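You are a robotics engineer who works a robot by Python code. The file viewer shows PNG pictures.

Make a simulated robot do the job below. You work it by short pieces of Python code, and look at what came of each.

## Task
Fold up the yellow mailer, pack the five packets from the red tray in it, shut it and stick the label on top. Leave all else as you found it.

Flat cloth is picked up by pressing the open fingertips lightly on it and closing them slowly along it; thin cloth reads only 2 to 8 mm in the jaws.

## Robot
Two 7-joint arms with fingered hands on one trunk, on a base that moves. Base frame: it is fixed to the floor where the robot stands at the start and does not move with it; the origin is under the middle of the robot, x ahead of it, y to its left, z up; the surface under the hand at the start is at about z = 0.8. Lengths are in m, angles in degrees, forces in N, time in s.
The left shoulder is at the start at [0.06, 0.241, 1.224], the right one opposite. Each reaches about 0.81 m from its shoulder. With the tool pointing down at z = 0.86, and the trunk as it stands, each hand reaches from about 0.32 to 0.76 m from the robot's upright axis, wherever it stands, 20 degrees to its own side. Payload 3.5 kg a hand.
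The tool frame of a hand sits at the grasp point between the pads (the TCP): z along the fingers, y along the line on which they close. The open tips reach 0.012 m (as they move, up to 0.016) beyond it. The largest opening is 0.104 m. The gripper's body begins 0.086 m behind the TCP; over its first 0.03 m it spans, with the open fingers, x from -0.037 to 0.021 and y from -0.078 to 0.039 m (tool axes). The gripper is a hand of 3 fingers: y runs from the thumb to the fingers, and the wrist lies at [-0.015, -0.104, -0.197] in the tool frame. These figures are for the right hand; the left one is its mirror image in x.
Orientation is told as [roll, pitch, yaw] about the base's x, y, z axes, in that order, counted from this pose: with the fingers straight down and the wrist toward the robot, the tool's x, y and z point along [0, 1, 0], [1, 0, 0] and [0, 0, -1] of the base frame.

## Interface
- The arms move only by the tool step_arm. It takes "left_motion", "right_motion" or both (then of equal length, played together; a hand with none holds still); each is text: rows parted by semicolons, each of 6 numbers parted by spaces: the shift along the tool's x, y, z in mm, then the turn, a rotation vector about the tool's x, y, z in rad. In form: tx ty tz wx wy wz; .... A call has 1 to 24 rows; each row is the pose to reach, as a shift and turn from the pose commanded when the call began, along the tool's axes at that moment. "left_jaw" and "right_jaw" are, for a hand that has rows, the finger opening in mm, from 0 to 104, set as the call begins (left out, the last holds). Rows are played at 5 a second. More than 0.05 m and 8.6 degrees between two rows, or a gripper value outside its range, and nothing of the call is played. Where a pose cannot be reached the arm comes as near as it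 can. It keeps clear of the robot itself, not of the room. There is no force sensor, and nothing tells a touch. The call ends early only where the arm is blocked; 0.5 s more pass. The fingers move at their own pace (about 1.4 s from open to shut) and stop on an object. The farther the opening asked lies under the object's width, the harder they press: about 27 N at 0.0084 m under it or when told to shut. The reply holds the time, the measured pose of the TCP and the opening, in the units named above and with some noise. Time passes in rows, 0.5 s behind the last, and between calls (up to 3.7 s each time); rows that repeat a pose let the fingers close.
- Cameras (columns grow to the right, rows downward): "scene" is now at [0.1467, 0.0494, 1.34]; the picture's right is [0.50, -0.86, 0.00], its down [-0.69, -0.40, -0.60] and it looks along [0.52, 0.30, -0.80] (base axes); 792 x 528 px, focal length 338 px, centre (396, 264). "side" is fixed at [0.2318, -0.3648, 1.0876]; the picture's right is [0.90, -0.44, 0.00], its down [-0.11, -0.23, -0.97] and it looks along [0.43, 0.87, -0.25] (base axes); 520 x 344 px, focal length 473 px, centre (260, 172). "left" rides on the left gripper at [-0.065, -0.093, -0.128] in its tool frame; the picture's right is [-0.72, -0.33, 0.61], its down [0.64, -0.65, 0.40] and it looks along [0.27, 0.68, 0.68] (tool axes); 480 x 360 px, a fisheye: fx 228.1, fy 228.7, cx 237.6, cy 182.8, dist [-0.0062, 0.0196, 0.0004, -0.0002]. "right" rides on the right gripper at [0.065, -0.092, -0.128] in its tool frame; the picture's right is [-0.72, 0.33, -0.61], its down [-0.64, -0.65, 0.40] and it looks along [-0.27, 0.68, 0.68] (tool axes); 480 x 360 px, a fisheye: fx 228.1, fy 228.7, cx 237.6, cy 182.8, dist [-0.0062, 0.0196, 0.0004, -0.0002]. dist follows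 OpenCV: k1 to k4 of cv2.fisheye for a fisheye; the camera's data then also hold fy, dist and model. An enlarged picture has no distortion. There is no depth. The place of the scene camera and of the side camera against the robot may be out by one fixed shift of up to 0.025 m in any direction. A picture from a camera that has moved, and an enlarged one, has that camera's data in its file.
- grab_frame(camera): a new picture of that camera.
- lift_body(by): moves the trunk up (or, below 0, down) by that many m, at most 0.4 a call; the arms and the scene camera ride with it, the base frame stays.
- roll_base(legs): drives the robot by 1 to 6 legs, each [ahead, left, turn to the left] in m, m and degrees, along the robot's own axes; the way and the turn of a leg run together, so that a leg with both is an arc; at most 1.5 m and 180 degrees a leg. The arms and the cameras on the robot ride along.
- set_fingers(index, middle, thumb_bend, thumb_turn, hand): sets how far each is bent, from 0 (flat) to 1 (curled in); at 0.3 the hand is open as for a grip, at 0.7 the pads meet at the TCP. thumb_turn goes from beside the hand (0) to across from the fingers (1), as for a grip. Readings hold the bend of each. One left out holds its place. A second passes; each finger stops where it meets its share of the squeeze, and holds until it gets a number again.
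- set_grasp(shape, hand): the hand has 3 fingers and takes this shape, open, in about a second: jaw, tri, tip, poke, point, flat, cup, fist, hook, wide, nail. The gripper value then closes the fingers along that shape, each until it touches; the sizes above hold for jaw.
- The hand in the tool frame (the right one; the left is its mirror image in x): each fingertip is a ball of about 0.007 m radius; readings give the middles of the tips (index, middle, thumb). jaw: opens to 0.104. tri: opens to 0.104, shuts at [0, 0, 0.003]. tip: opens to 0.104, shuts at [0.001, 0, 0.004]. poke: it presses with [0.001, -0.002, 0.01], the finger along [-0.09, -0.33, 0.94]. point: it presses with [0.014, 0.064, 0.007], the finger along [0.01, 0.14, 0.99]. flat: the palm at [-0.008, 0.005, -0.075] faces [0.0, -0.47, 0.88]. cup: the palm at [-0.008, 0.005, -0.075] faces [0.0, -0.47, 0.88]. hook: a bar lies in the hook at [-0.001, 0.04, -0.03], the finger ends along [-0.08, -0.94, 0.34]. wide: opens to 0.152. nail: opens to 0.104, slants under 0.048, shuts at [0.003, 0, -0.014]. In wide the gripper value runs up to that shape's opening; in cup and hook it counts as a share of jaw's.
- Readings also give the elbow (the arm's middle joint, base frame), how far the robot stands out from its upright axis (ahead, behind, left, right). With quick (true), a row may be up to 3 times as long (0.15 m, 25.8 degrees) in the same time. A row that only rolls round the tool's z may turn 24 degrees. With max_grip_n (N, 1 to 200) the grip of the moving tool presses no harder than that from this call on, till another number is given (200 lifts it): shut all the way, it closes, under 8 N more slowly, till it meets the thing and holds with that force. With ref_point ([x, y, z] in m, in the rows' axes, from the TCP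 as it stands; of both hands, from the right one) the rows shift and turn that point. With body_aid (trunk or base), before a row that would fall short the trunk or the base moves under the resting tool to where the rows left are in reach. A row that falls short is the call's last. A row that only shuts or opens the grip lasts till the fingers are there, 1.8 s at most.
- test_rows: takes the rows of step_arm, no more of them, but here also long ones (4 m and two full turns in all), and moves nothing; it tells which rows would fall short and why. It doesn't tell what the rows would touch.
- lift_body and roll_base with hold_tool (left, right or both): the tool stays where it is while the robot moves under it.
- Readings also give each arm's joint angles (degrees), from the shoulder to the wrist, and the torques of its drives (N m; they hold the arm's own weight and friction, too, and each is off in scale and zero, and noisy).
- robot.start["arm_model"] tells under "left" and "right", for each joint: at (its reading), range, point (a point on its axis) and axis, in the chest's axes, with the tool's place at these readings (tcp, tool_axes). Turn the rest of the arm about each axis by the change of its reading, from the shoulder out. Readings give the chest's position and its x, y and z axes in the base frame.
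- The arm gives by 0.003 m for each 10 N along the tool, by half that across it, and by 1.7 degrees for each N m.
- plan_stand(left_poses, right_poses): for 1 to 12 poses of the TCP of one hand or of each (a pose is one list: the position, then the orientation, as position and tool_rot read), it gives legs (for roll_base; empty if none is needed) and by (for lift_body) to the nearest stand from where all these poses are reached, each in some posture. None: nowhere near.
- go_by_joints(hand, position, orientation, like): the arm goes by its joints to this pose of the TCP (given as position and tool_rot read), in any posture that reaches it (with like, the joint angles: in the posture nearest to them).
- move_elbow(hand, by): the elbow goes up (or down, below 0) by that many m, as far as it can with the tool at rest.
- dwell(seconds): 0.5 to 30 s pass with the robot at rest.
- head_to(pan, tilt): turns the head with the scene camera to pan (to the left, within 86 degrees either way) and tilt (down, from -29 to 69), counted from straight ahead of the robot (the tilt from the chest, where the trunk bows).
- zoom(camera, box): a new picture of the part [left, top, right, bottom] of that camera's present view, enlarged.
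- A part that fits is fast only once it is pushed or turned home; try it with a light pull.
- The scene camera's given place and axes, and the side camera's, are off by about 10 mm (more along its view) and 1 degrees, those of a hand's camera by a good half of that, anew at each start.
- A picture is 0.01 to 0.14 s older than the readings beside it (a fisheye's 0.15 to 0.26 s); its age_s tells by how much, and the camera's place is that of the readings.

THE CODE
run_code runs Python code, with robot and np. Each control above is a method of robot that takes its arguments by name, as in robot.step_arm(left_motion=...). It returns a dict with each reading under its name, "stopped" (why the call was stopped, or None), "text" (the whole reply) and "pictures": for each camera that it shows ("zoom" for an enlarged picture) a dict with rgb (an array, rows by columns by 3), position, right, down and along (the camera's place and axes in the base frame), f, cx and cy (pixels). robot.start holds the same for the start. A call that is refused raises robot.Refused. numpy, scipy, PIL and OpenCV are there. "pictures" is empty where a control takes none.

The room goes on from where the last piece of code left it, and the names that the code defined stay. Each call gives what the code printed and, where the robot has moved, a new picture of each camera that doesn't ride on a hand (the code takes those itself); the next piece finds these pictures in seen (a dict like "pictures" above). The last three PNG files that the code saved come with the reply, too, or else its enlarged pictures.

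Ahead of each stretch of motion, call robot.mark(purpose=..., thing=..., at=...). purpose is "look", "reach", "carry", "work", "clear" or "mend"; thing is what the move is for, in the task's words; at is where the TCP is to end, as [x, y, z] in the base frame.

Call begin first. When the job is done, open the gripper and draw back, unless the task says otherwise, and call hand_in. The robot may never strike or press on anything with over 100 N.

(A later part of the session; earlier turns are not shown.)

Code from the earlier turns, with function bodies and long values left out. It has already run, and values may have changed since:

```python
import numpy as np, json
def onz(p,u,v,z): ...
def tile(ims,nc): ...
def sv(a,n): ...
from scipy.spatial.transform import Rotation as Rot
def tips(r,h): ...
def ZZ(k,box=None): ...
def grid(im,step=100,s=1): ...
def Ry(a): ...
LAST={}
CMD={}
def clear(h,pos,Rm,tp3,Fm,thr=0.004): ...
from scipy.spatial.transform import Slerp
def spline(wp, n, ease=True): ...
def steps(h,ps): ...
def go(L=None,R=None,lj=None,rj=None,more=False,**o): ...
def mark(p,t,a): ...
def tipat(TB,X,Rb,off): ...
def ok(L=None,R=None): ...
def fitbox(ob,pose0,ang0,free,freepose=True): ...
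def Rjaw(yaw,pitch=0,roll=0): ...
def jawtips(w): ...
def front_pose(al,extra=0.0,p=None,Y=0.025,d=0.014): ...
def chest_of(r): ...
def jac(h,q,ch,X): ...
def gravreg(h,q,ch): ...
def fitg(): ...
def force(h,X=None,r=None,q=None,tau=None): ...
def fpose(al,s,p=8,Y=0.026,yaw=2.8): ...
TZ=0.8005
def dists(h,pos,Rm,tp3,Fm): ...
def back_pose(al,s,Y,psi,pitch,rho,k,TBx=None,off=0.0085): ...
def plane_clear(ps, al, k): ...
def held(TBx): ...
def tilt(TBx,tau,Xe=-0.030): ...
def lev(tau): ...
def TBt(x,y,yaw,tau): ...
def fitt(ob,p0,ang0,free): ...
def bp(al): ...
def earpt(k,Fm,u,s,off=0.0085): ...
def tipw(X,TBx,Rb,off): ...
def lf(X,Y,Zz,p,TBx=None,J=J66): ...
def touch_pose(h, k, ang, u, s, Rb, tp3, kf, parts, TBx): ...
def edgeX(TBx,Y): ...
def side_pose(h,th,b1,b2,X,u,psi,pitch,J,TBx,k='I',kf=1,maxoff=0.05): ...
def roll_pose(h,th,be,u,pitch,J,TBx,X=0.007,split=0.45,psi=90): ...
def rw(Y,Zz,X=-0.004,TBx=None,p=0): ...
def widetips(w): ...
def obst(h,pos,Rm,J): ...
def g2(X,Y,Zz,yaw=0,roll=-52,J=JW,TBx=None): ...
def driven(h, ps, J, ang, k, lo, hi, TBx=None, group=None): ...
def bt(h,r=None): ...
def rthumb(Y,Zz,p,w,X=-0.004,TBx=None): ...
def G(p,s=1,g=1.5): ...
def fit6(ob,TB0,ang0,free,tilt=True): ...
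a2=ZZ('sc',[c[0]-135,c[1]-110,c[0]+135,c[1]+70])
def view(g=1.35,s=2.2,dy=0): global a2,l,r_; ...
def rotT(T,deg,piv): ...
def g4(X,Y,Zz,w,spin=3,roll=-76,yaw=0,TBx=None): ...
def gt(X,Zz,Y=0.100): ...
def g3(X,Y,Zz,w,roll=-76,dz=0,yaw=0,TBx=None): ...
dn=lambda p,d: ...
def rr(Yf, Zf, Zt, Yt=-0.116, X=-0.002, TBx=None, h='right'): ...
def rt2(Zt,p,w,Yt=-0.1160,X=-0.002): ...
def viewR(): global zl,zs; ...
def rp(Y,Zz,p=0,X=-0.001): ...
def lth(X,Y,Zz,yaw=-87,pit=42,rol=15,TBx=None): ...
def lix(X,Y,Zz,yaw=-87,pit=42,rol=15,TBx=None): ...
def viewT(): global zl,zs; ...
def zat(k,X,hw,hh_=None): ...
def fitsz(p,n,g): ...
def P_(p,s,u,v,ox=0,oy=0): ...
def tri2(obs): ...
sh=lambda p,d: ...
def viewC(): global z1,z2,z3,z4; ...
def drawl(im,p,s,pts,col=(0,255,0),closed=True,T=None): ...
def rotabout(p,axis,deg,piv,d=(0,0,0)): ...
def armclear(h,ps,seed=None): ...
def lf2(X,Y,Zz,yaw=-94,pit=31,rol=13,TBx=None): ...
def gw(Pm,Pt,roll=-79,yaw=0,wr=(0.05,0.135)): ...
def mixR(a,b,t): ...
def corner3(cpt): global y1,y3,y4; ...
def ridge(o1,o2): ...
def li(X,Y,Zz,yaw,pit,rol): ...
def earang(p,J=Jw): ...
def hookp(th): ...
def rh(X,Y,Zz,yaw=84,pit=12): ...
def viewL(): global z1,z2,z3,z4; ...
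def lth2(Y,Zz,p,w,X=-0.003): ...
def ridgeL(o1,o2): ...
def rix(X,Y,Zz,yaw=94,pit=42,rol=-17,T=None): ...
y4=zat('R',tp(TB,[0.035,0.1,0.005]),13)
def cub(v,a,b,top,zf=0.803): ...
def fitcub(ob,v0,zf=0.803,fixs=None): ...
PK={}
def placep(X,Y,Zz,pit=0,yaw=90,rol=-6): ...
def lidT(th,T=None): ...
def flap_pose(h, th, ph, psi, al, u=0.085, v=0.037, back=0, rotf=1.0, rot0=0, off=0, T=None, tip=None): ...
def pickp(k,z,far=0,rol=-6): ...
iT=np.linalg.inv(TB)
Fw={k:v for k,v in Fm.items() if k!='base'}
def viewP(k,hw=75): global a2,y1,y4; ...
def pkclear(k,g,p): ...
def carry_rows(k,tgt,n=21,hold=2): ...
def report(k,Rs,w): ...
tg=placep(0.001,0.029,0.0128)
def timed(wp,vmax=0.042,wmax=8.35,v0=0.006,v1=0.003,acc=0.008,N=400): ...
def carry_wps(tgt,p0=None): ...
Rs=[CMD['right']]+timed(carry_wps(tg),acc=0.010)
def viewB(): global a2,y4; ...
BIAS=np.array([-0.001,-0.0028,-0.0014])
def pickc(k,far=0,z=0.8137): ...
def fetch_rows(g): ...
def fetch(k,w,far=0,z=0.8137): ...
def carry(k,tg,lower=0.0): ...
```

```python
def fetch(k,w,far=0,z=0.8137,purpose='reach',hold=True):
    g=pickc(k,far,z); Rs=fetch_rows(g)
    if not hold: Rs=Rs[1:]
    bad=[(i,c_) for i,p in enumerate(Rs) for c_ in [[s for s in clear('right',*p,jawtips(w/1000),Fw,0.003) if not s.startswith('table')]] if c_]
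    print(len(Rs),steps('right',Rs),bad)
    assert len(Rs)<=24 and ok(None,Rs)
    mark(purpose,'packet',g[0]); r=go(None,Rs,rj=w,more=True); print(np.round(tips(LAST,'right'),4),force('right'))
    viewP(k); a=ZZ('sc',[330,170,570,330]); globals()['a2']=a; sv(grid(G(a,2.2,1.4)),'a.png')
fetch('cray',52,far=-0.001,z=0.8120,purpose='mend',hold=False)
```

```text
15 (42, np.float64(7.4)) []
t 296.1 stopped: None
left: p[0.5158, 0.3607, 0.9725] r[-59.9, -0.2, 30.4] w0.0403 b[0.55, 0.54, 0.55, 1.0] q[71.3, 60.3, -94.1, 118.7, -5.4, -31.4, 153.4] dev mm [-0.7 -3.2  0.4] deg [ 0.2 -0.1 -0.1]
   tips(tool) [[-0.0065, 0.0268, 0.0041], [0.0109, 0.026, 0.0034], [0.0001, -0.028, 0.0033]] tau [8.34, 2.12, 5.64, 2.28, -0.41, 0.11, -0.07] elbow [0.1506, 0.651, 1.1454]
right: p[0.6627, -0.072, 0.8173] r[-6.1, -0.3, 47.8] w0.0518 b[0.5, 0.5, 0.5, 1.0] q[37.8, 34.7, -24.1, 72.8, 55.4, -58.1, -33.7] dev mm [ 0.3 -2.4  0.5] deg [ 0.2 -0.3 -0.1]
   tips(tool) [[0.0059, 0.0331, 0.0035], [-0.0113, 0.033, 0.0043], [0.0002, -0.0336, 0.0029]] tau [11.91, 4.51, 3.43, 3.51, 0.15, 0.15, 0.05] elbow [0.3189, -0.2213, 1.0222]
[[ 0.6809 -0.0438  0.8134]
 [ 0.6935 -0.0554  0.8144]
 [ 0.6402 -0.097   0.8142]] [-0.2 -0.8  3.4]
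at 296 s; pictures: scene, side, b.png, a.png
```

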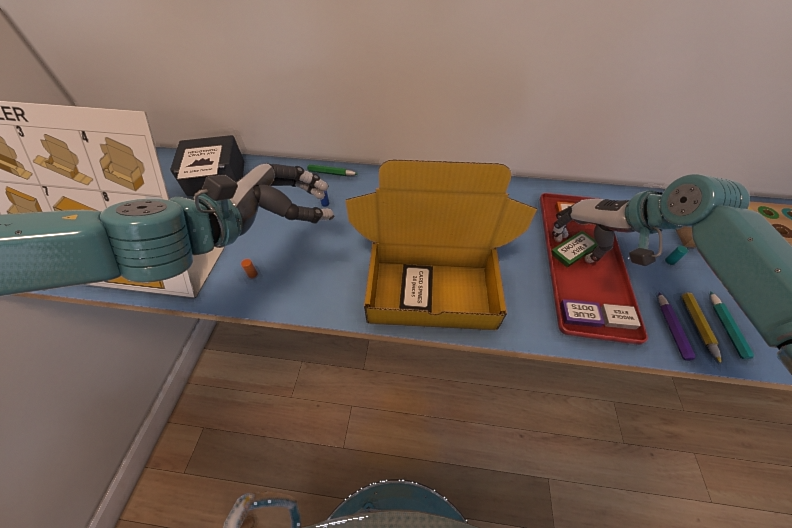

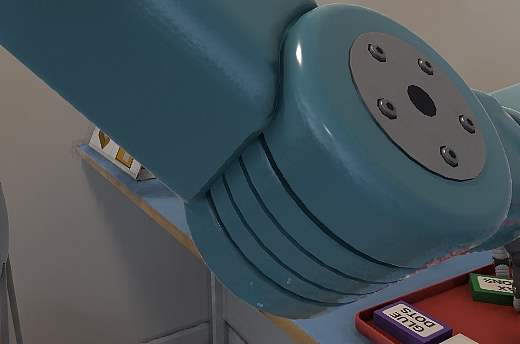

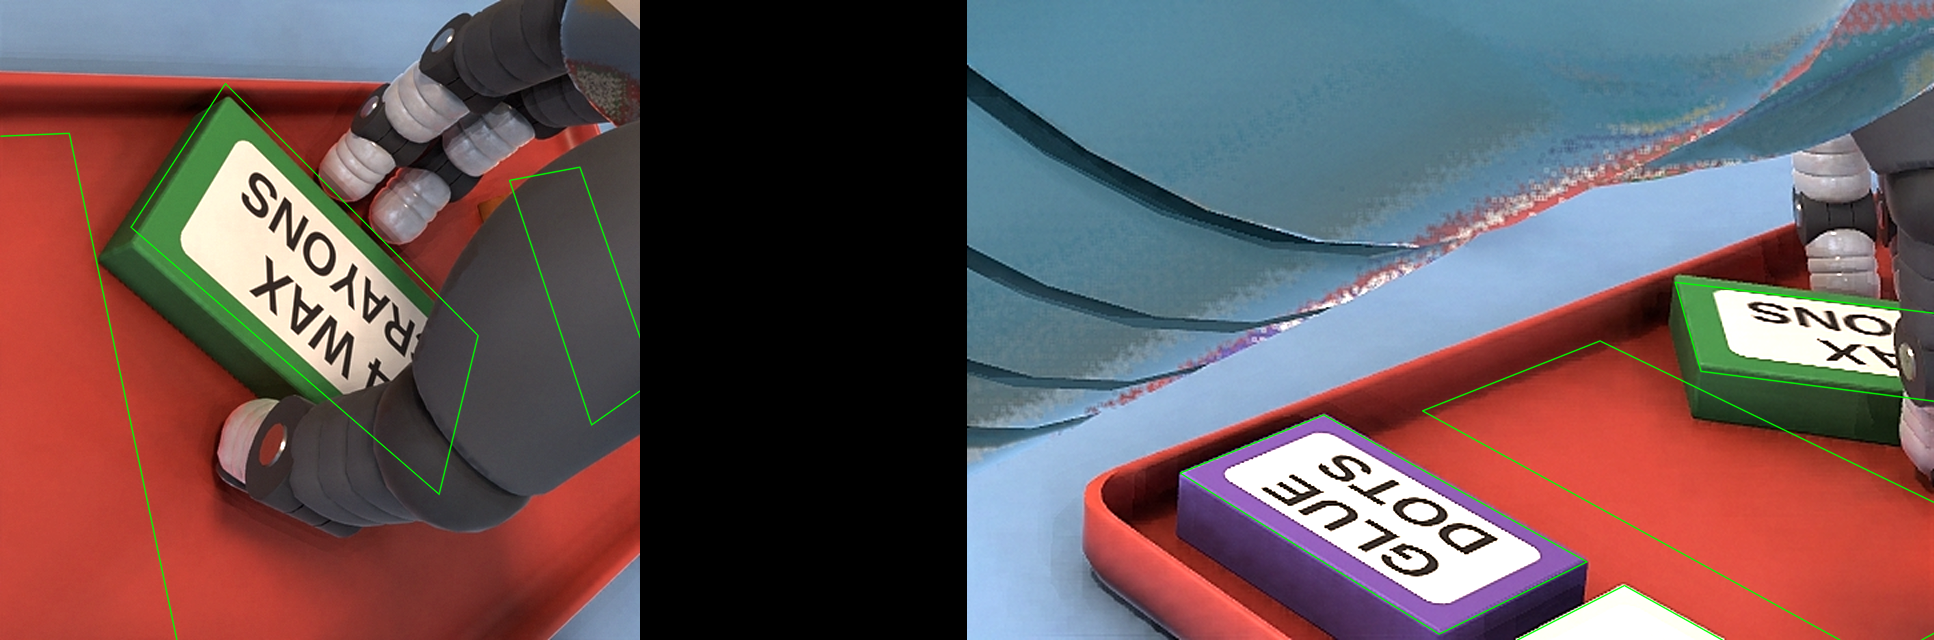

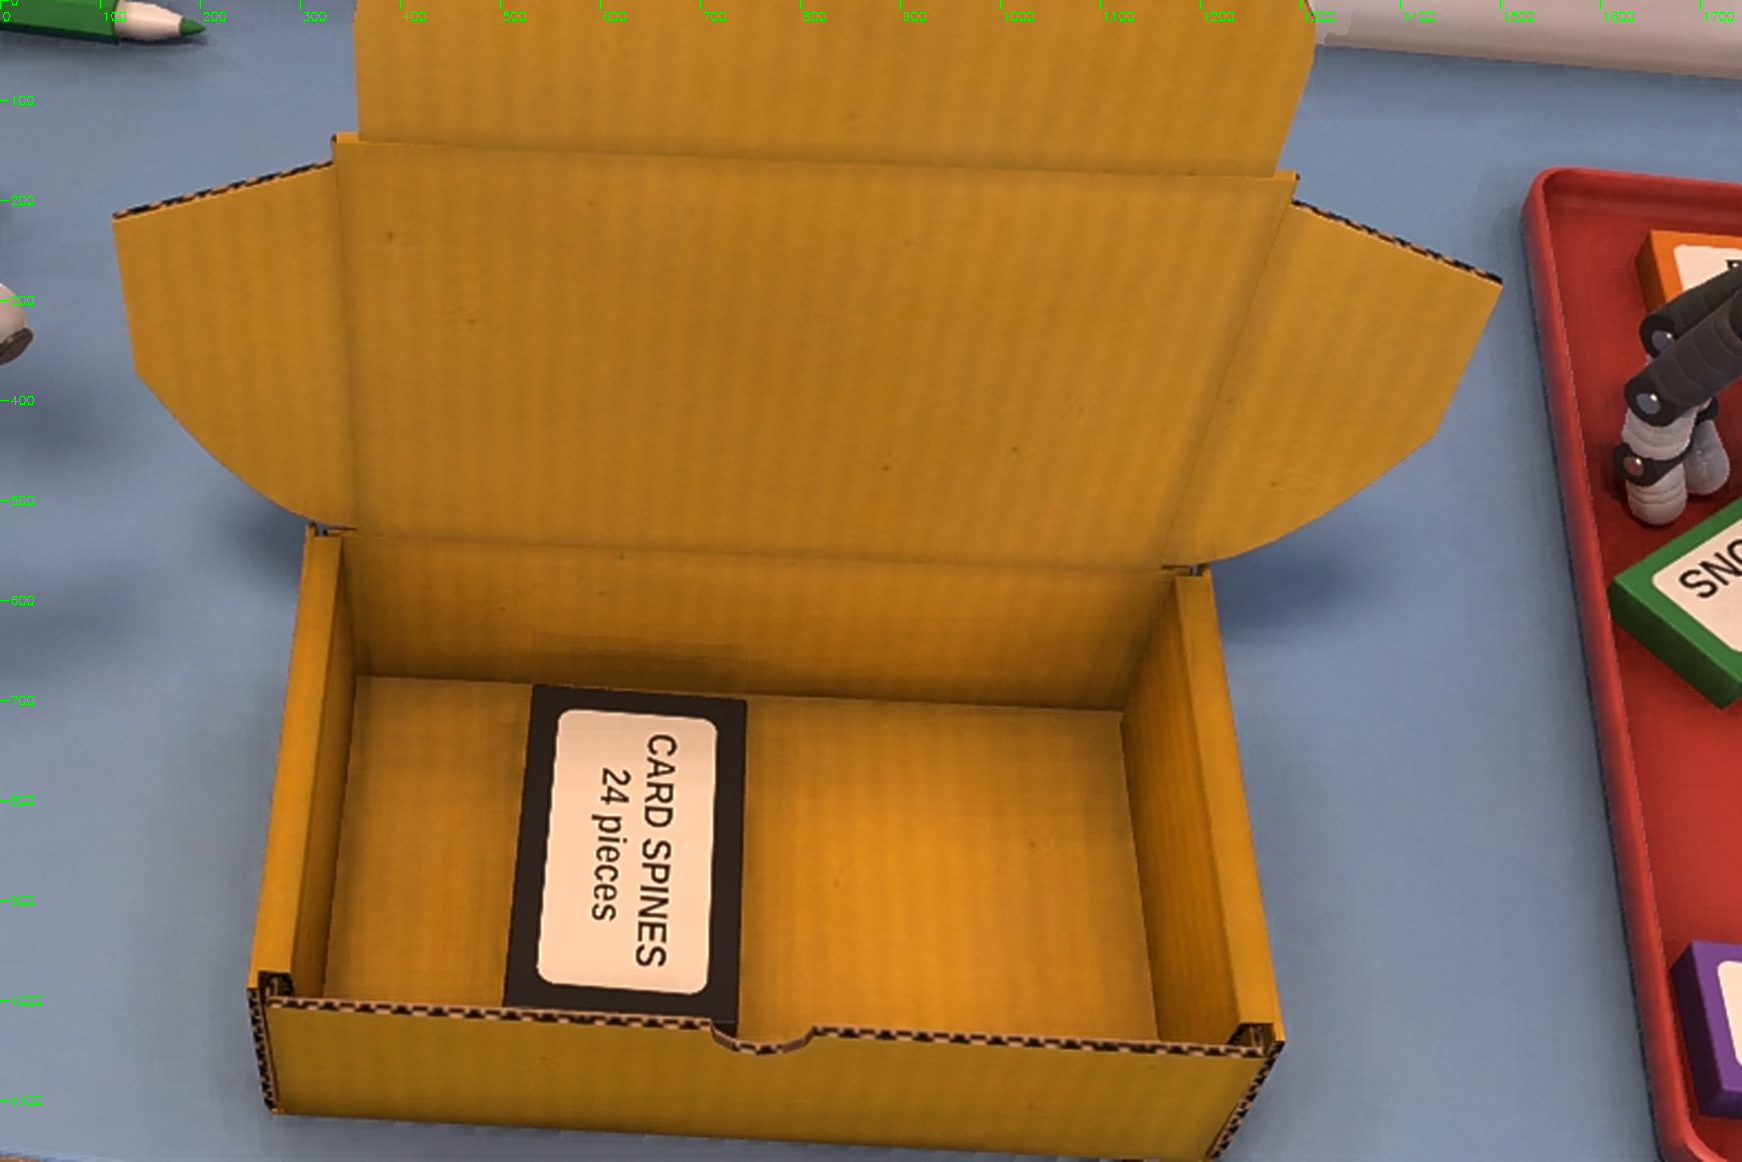

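```python
import inspect
tg=placep(0.002,-0.0385,0.0126)
mark('carry','wax crayons packet',tg[0])
r=go(None,[CMD['right']],rj=0,max_grip_n=10,more=True); print(force('right'))
```

```text
t 297.2 stopped: None
left: p[0.5157, 0.3608, 0.9725] r[-59.9, -0.2, 30.4] w0.0403 b[0.55, 0.54, 0.55, 1.0] q[71.3, 60.3, -94.1, 118.7, -5.4, -31.4, 153.4] dev mm [-0.8 -3.1  0.4] deg [ 0.2 -0.1 -0.1]
   tips(tool) [[-0.0065, 0.0268, 0.0041], [0.0109, 0.026, 0.0034], [0.0001, -0.028, 0.0033]] tau [8.97, 2.34, 5.64, 2.3, -0.44, 0.08, -0.09] elbow [0.1506, 0.651, 1.1454]
right: p[0.6638, -0.0711, 0.8177] r[-6.1, -0.5, 47.8] w0.0391 b[0.56, 0.55, 0.53, 1.0] q[37.9, 34.7, -24.0, 72.8, 55.4, -58.0, -33.7] dev mm [ 1.4 -1.5  0.9] deg [ 0.3 -0.4 -0.1]
   tips(tool) [[0.0062, 0.0253, 0.0043], [-0.0107, 0.0262, 0.0044], [-0.0003, -0.0305, 0.0036]] tau [10.69, 5.92, 2.79, 3.18, -0.13, -0.34, 0.1] elbow [0.3189, -0.2213, 1.0222]
[2.1 1.2 3.3]
at 297 s; pictures: scene, side
```

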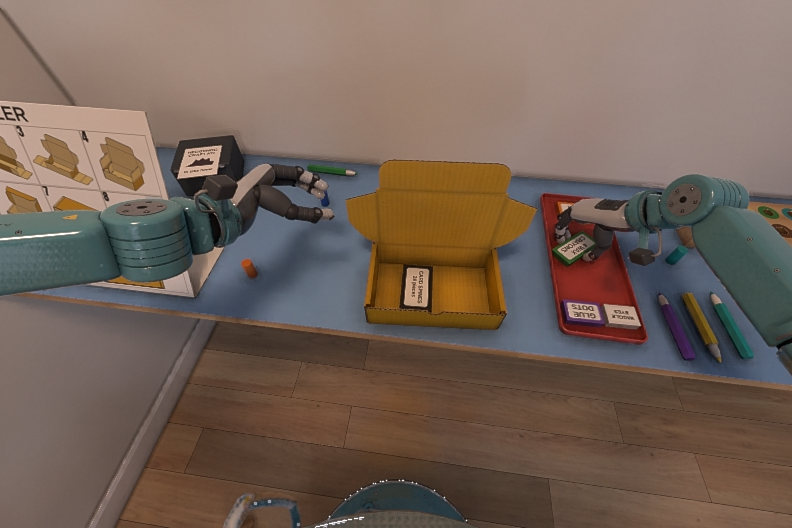

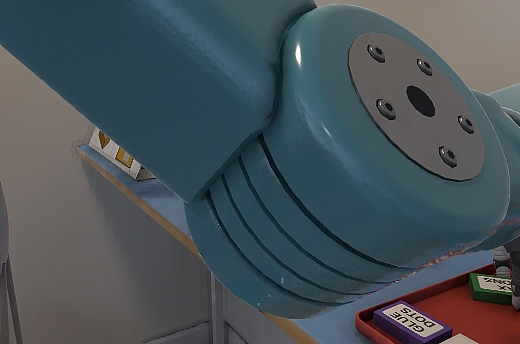

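```python
def carry2(k,tg,name):
    p0=CMD['right']; Rs=timed(carry_wps(tg,p0),acc=0.010)
    w=PK[k][4]
    bad=[(i,c_) for i,p in enumerate(Rs) for c_ in [[s for s in clear('right',*p,jawtips(w),Fw,0.004) if not s.startswith('table')]] if c_]
    print(len(Rs),steps('right',Rs),min(pkclear(k,p0,p) for p in Rs),bad)
    assert len(Rs)<=24 and ok(None,Rs)
    mark('carry',name,tg[0]); r=go(None,Rs,more=True); print(bt('right'),force('right')); viewB()
carry2('cray',placep(0.002,-0.0375,0.0126),'wax crayons packet')
```

```text
15 (42, np.float64(7.4)) (14, 'K') []
t 300.7 stopped: None
left: p[0.5157, 0.3605, 0.9727] r[-59.9, -0.2, 30.4] w0.0403 b[0.55, 0.54, 0.55, 1.0] q[71.1, 60.3, -94.1, 118.5, -5.6, -31.3, 153.5] dev mm [-0.8 -3.4  0.6] deg [ 0.2 -0.1 -0.1]
   tips(tool) [[-0.0065, 0.0268, 0.0041], [0.0109, 0.026, 0.0034], [0.0001, -0.028, 0.0033]] tau [8.56, 2.32, 6.13, 2.17, -0.48, 0.08, -0.04] elbow [0.148, 0.6527, 1.1505]
right: p[0.5107, 0.1423, 0.8173] r[-6.2, -0.5, 100.4] w0.0371 b[0.58, 0.58, 0.55, 1.0] q[39.1, 22.7, -41.6, 87.0, 64.5, -71.6, -57.0] dev mm [ 0.6 -2.   0.8] deg [ 0.5 -0.1  0.1]
   tips(tool) [[0.0057, 0.024, 0.0038], [-0.0108, 0.0235, 0.0033], [-0.0003, -0.0286, 0.0032]] tau [11.7, 1.77, 3.17, 3.99, 0.19, 0.29, 0.24] elbow [0.3249, -0.1568, 0.9952]
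[[ -4.4 -15.   12.6]
 [ 11.9 -15.5  14.9]
 [  1.6 -67.6  13.4]] [-0.3  0.   2.2]
at 301 s; pictures: scene, side, a.png, b.png
```

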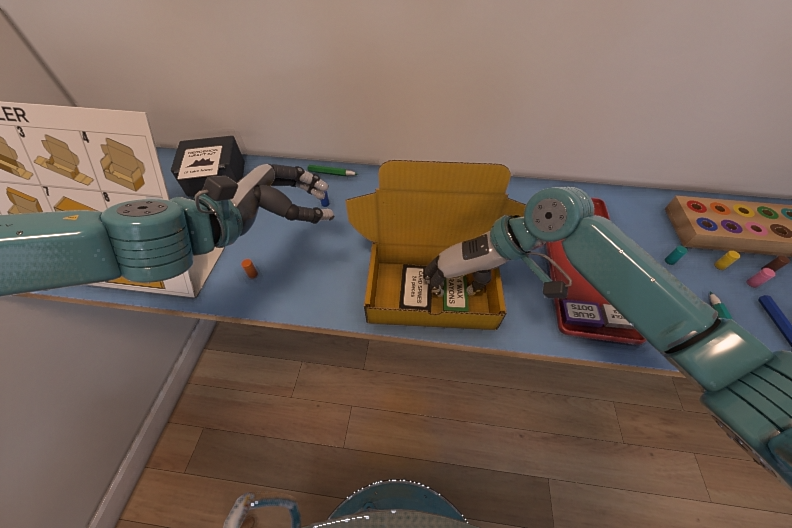

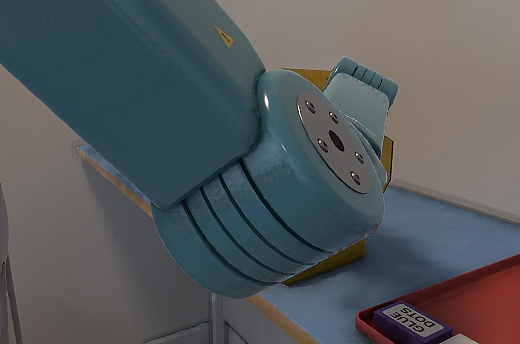

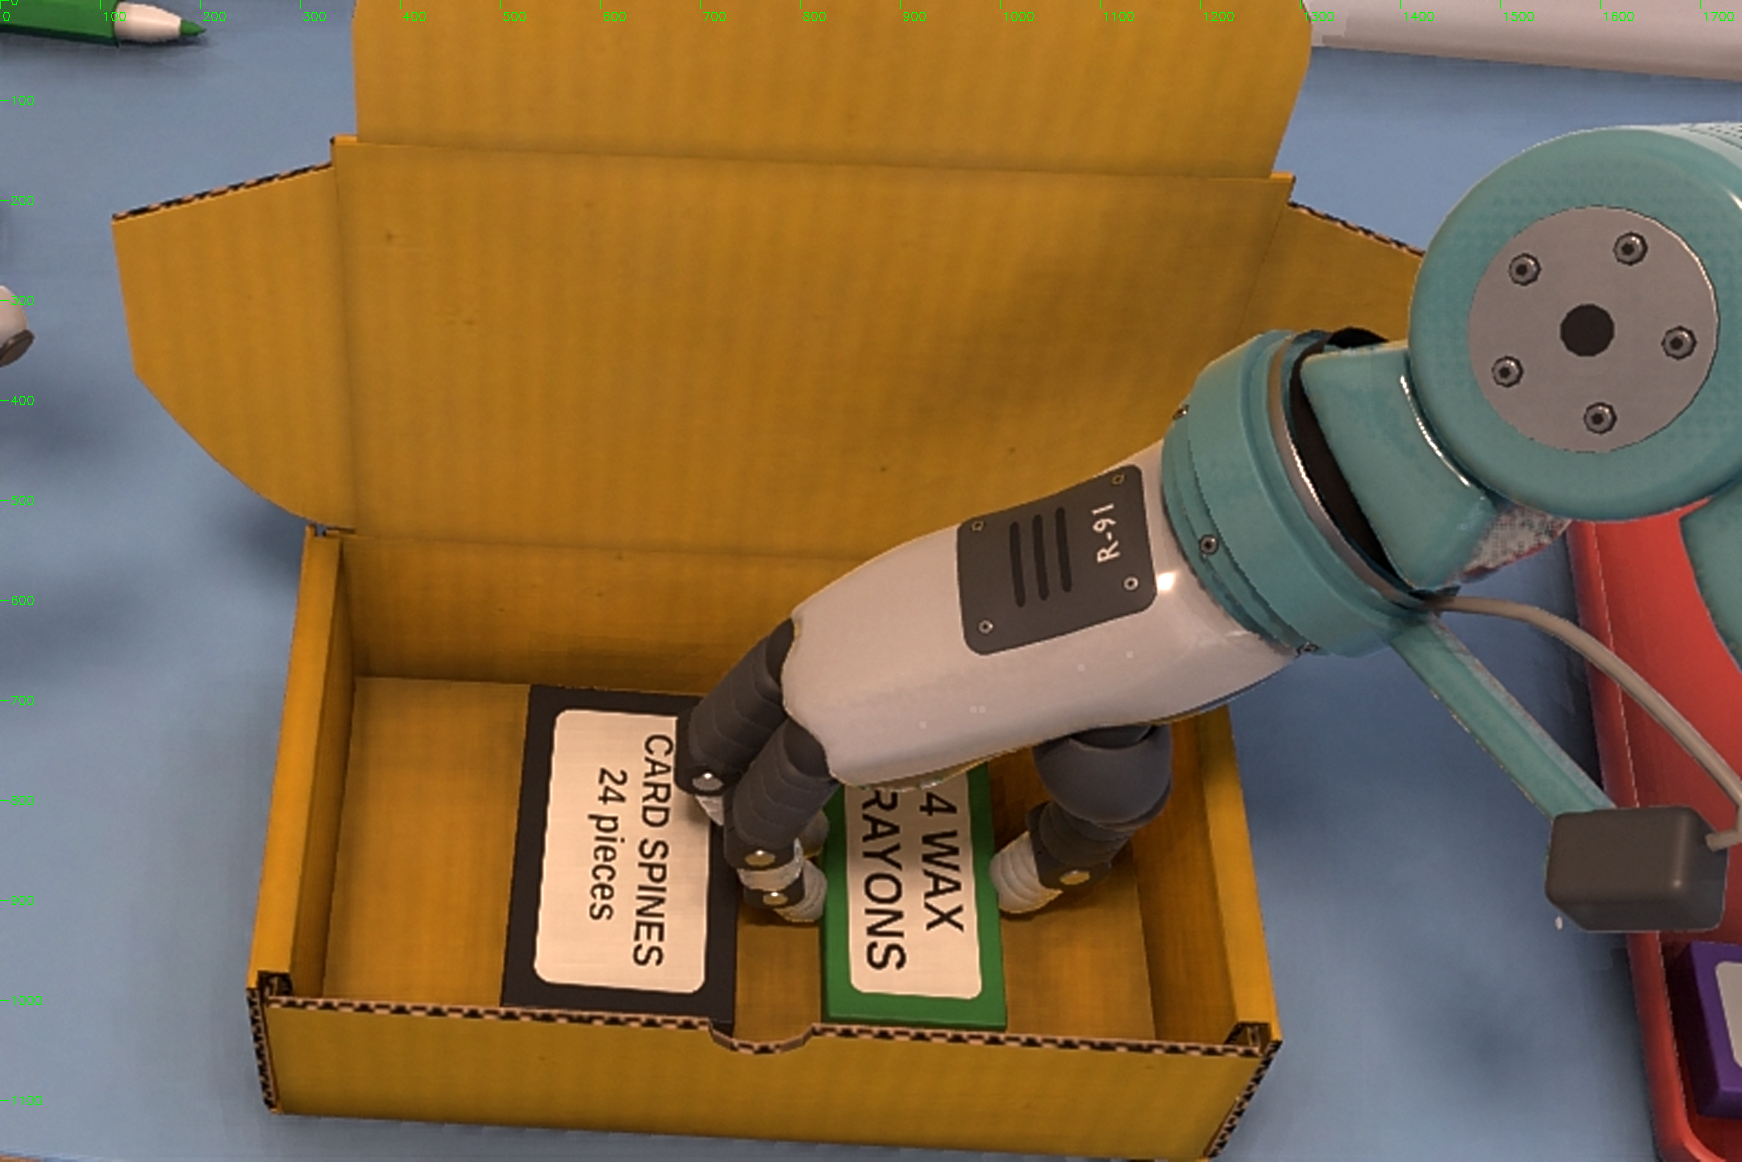

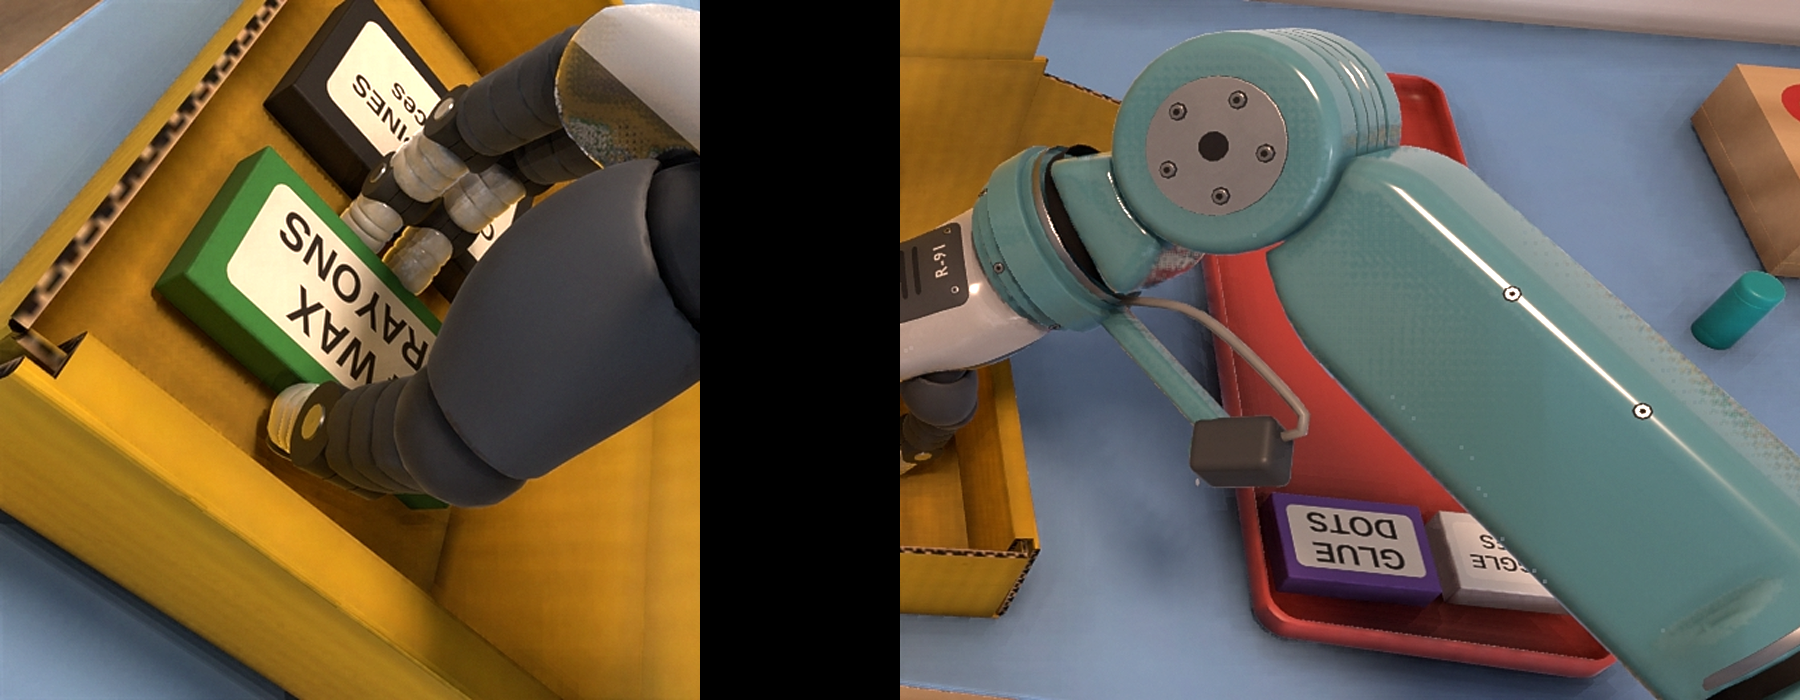

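```python
print(PK)
fetch('glue',49,far=0.0025,z=0.8142)
```

```text
{'glue': array([ 0.51739148, -0.07204849,  6.72922507,  0.05915191,  0.03895311,
        0.81881977]), 'eyes': array([ 0.52593699, -0.13362709,  6.94156442,  0.04907483,  0.03516633,
        0.81881931]), 'spines': array([ 0.58360126, -0.09125448,  5.62536031,  0.09402346,  0.05372688,
        0.81841713]), 'cray': array([ 6.62788159e-01, -7.28945320e-02,  4.79442694e+01,  8.87440853e-02,
        4.05435397e-02,  8.17054233e-01]), 'felt': array([ 0.76820462, -0.07911967,  6.76911809,  0.06902189,  0.04413597,
        0.81692383])}
19 (32, np.float64(8.1)) []
t 305.6 stopped: None
left: p[0.5159, 0.3606, 0.9726] r[-59.9, -0.2, 30.4] w0.0403 b[0.55, 0.54, 0.55, 1.0] q[71.1, 60.3, -94.1, 118.5, -5.6, -31.4, 153.5] dev mm [-0.6 -3.3  0.5] deg [ 0.2 -0.1 -0.1]
   tips(tool) [[-0.0065, 0.0268, 0.0041], [0.0109, 0.026, 0.0034], [0.0001, -0.028, 0.0033]] tau [8.62, 2.25, 5.84, 2.16, -0.47, 0.13, -0.04] elbow [0.148, 0.6527, 1.1505]
right: p[0.5208, -0.0682, 0.8194] r[-6.2, -0.1, 6.9] w0.0498 b[0.51, 0.51, 0.51, 1.0] q[7.0, 32.0, -16.1, 117.7, 8.2, -76.7, 29.8] dev mm [-0.4 -0.7  0.4] deg [-0.2 -0.1  0.2]
   tips(tool) [[0.0062, 0.0319, 0.0036], [-0.0106, 0.0321, 0.004], [-0.0003, -0.0333, 0.0027]] tau [7.97, 4.24, 2.81, 5.16, -0.4, 0.55, 0.16] elbow [0.1948, -0.2389, 0.9667]
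[[ 0.5518 -0.0586  0.8152]
 [ 0.554  -0.0752  0.8166]
 [ 0.4878 -0.0728  0.8167]] [ 0.2 -0.7 -1.1]
at 306 s; pictures: scene, side, b.png, a.png
```

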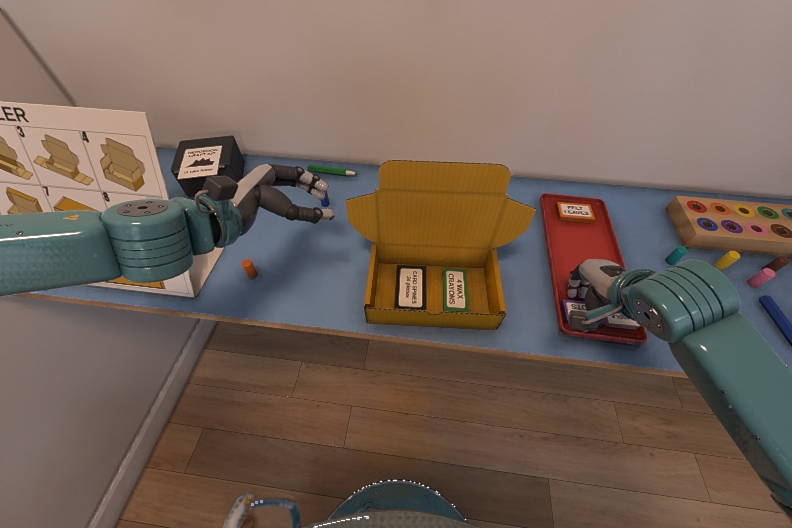

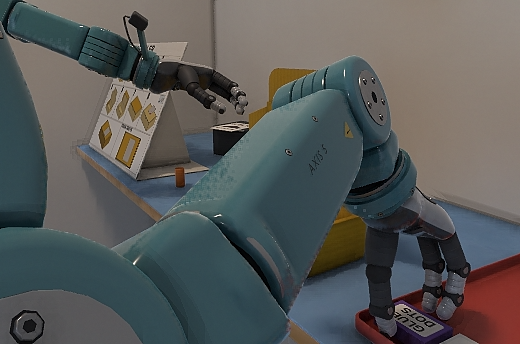

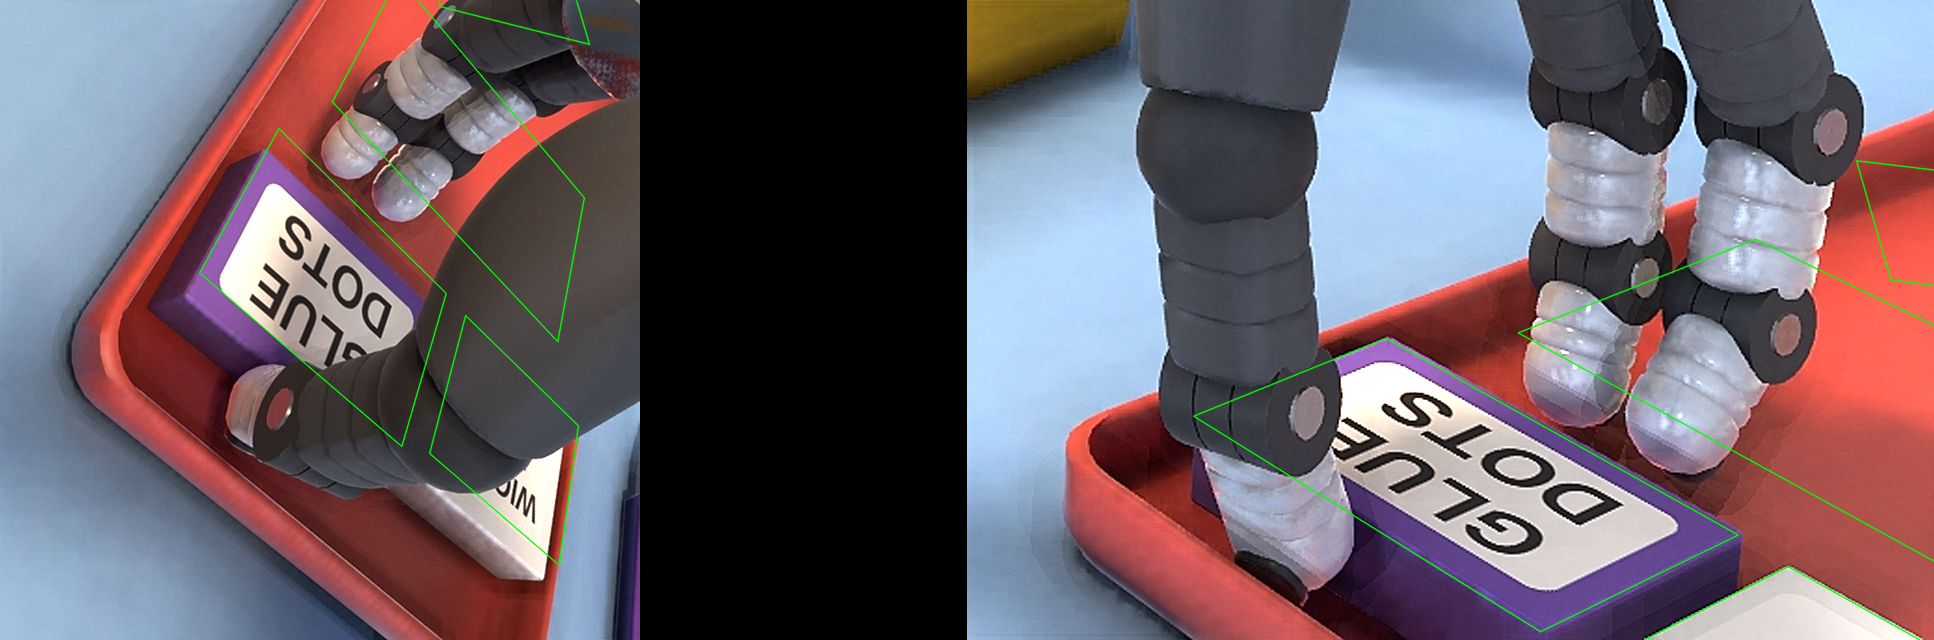

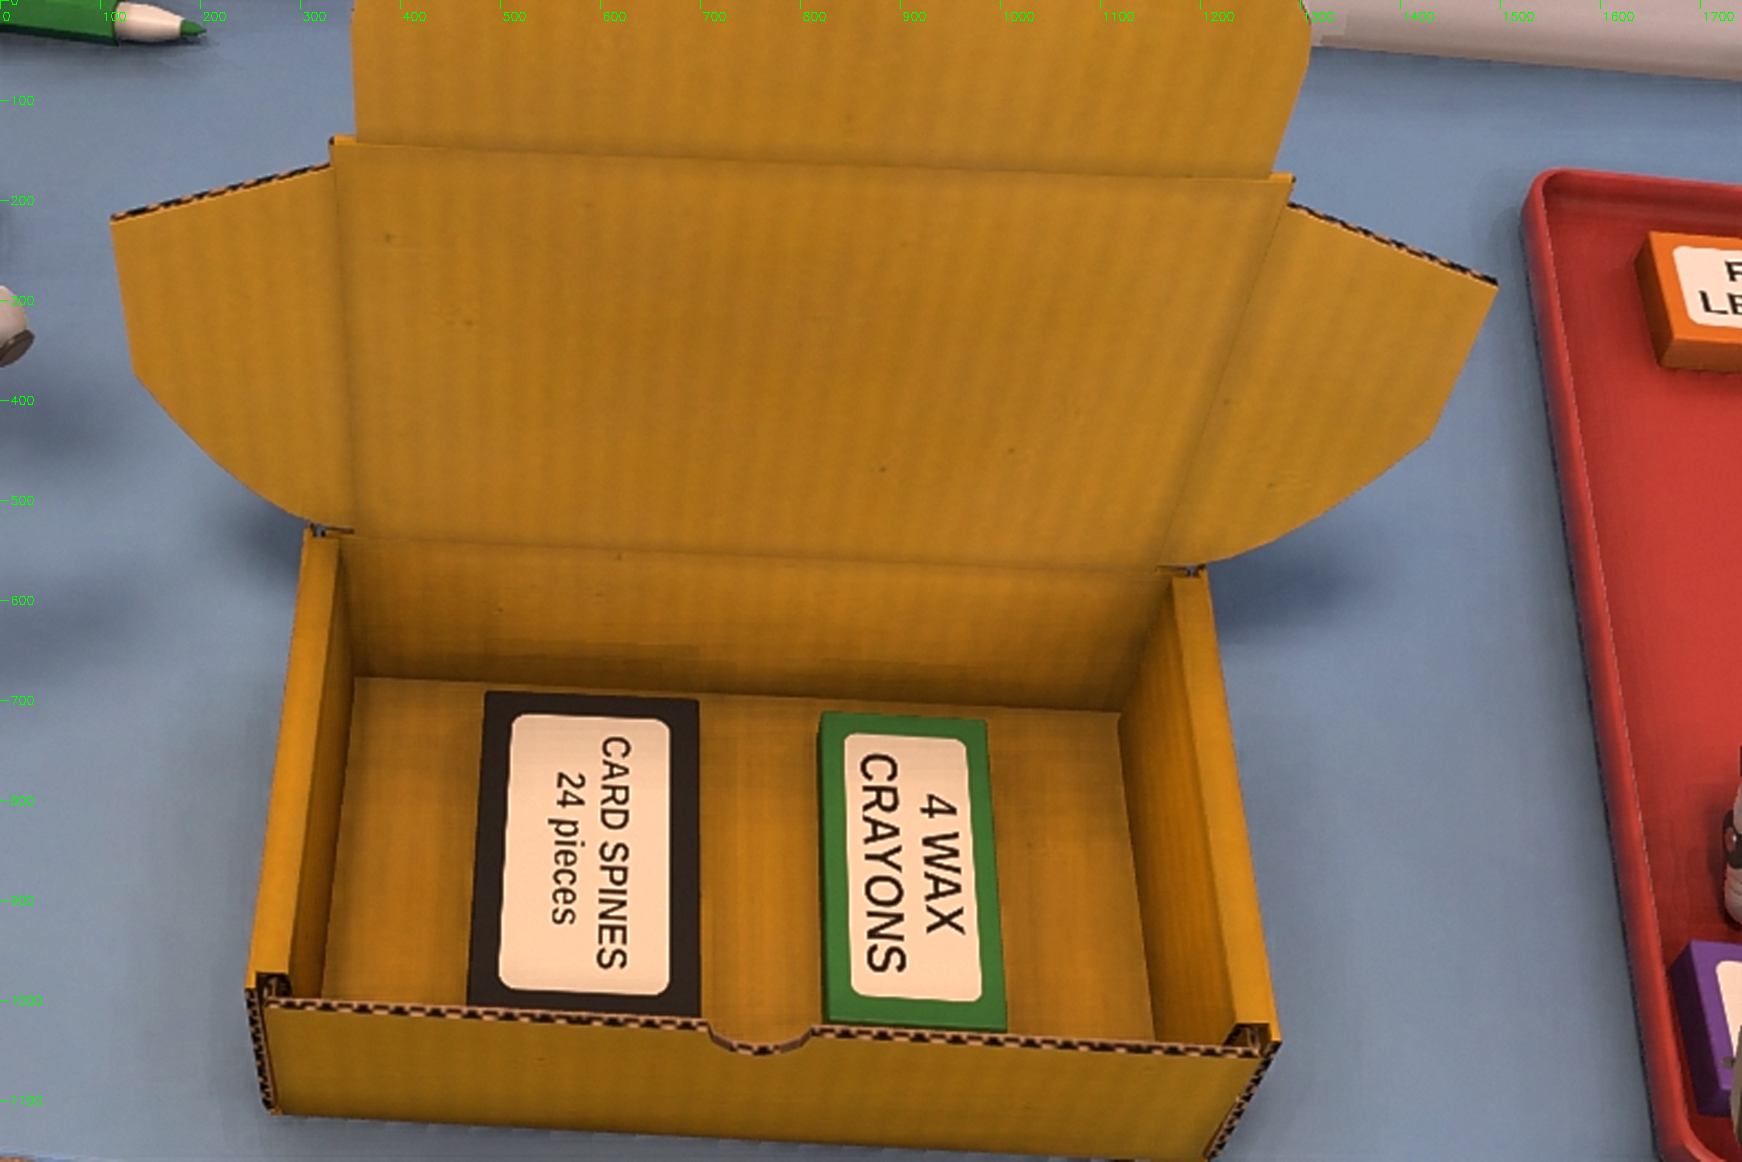

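```python
def boxpt(u,v,Z,p=None,s=2.2):
    p=p or a2; X=onz(p,u/s,v/s,TZ+Z); return np.round((iT@np.r_[X,1])[:3]*1000,1)
for nm,pts,Z in (('spines',[(485,691),(699,700),(700,1010),(468,1000)],0.0155),('cray',[(822,712),(986,719),(1006,1025),(827,1018)],0.0145)):
    print(nm,[boxpt(u,v,Z) for u,v in pts])
mark('reach','glue dots packet',dn(CMD['right'],0.002)[0])
r=go(None,[dn(CMD['right'],0.002)],rj=0,max_grip_n=10,more=True); print(force('right'),np.round(tips(LAST,'right'),4))
```

```text
spines [array([48.8, 65.2, 15.5]), array([49.3, 10.6, 15.5]), array([-40.6,  10. ,  15.5]), array([-41.2,  64. ,  15.5])]
cray [array([ 48.1, -20.7,  14.5]), array([ 48.3, -62.1,  14.5]), array([-39.8, -61. ,  14.5]), array([-40.4, -19.6,  14.5])]
t 306.3 stopped: None
left: p[0.5158, 0.3608, 0.9725] r[-59.9, -0.2, 30.4] w0.0403 b[0.55, 0.54, 0.55, 1.0] q[71.1, 60.3, -94.1, 118.5, -5.6, -31.3, 153.5] dev mm [-0.7 -3.1  0.4] deg [ 0.2 -0.1 -0.1]
   tips(tool) [[-0.0065, 0.0268, 0.0041], [0.0109, 0.026, 0.0034], [0.0001, -0.028, 0.0033]] tau [8.59, 2.23, 5.94, 2.25, -0.45, 0.11, -0.07] elbow [0.148, 0.6527, 1.1505]
right: p[0.52, -0.0702, 0.817] r[-6.1, -0.2, 6.9] w0.0385 b[0.56, 0.56, 0.53, 1.0] q[6.8, 31.9, -16.2, 117.4, 8.0, -76.2, 29.9] dev mm [-1.2 -2.7  0. ] deg [-0.1 -0.2  0.2]
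   tips(tool) [[0.0061, 0.0261, 0.0043], [-0.0112, 0.0249, 0.0031], [0.0001, -0.0279, 0.0036]] tau [6.89, 4.09, 2.93, 4.18, -0.15, 0.16, 0.14] elbow [0.1912, -0.2385, 0.9642]
[ 0.8 -0.1  1.2] [[ 0.5453 -0.0615  0.8122]
 [ 0.5461 -0.0786  0.8152]
 [ 0.4923 -0.0738  0.8133]]
at 306 s; pictures: scene, side
```

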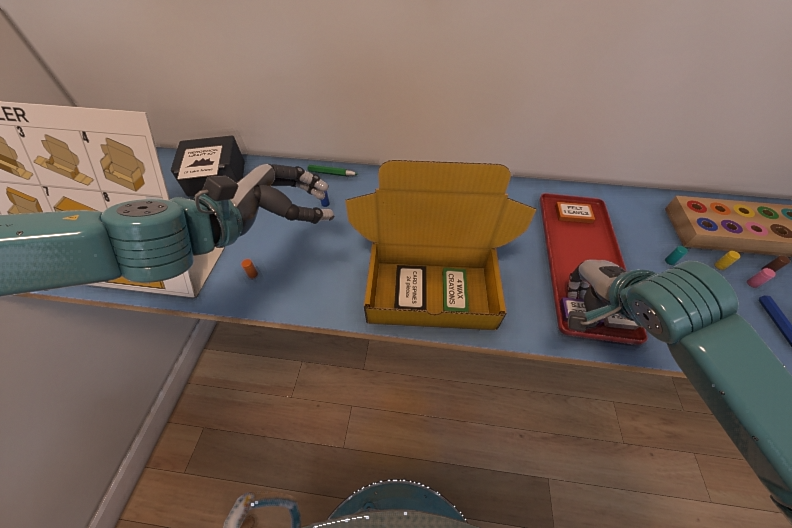

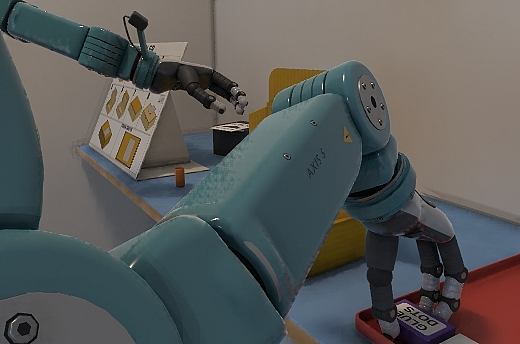

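```python
carry2('glue',placep(0.005,-0.0372,0.0228),'glue dots packet')
```

```text
18 (27, np.float64(8.0)) (18, 'RI') []
t 310.3 stopped: None
left: p[0.5154, 0.3606, 0.9728] r[-59.9, -0.3, 30.4] w0.0403 b[0.55, 0.54, 0.55, 1.0] q[71.1, 60.3, -94.1, 118.5, -5.6, -31.3, 153.5] dev mm [-1.1 -3.3  0.7] deg [ 0.2 -0.2 -0.1]
   tips(tool) [[-0.0065, 0.0268, 0.0041], [0.0109, 0.026, 0.0034], [0.0001, -0.028, 0.0033]] tau [8.18, 2.19, 6.09, 2.1, -0.5, 0.14, -0.04] elbow [0.148, 0.6527, 1.1505]
right: p[0.5122, 0.1423, 0.8271] r[-6.1, 0.0, 100.3] w0.0355 b[0.58, 0.58, 0.55, 1.0] q[40.9, 23.5, -42.8, 87.9, 65.3, -72.1, -55.1] dev mm [-0.8 -2.8  0.4] deg [ 0.  -0.1  0. ]
   tips(tool) [[0.0054, 0.0229, 0.0026], [-0.0121, 0.0226, 0.0037], [0.0001, -0.0268, 0.0027]] tau [10.68, 1.9, 2.59, 3.23, -0.06, 0.2, 0.17] elbow [0.3325, -0.1591, 0.9984]
[[ -2.7 -16.4  23.4]
 [ 14.8 -16.7  24.2]
 [  2.6 -66.1  23.9]] [-0.6 -0.7  5.4]
at 310 s; pictures: scene, side, a.png, b.png
```

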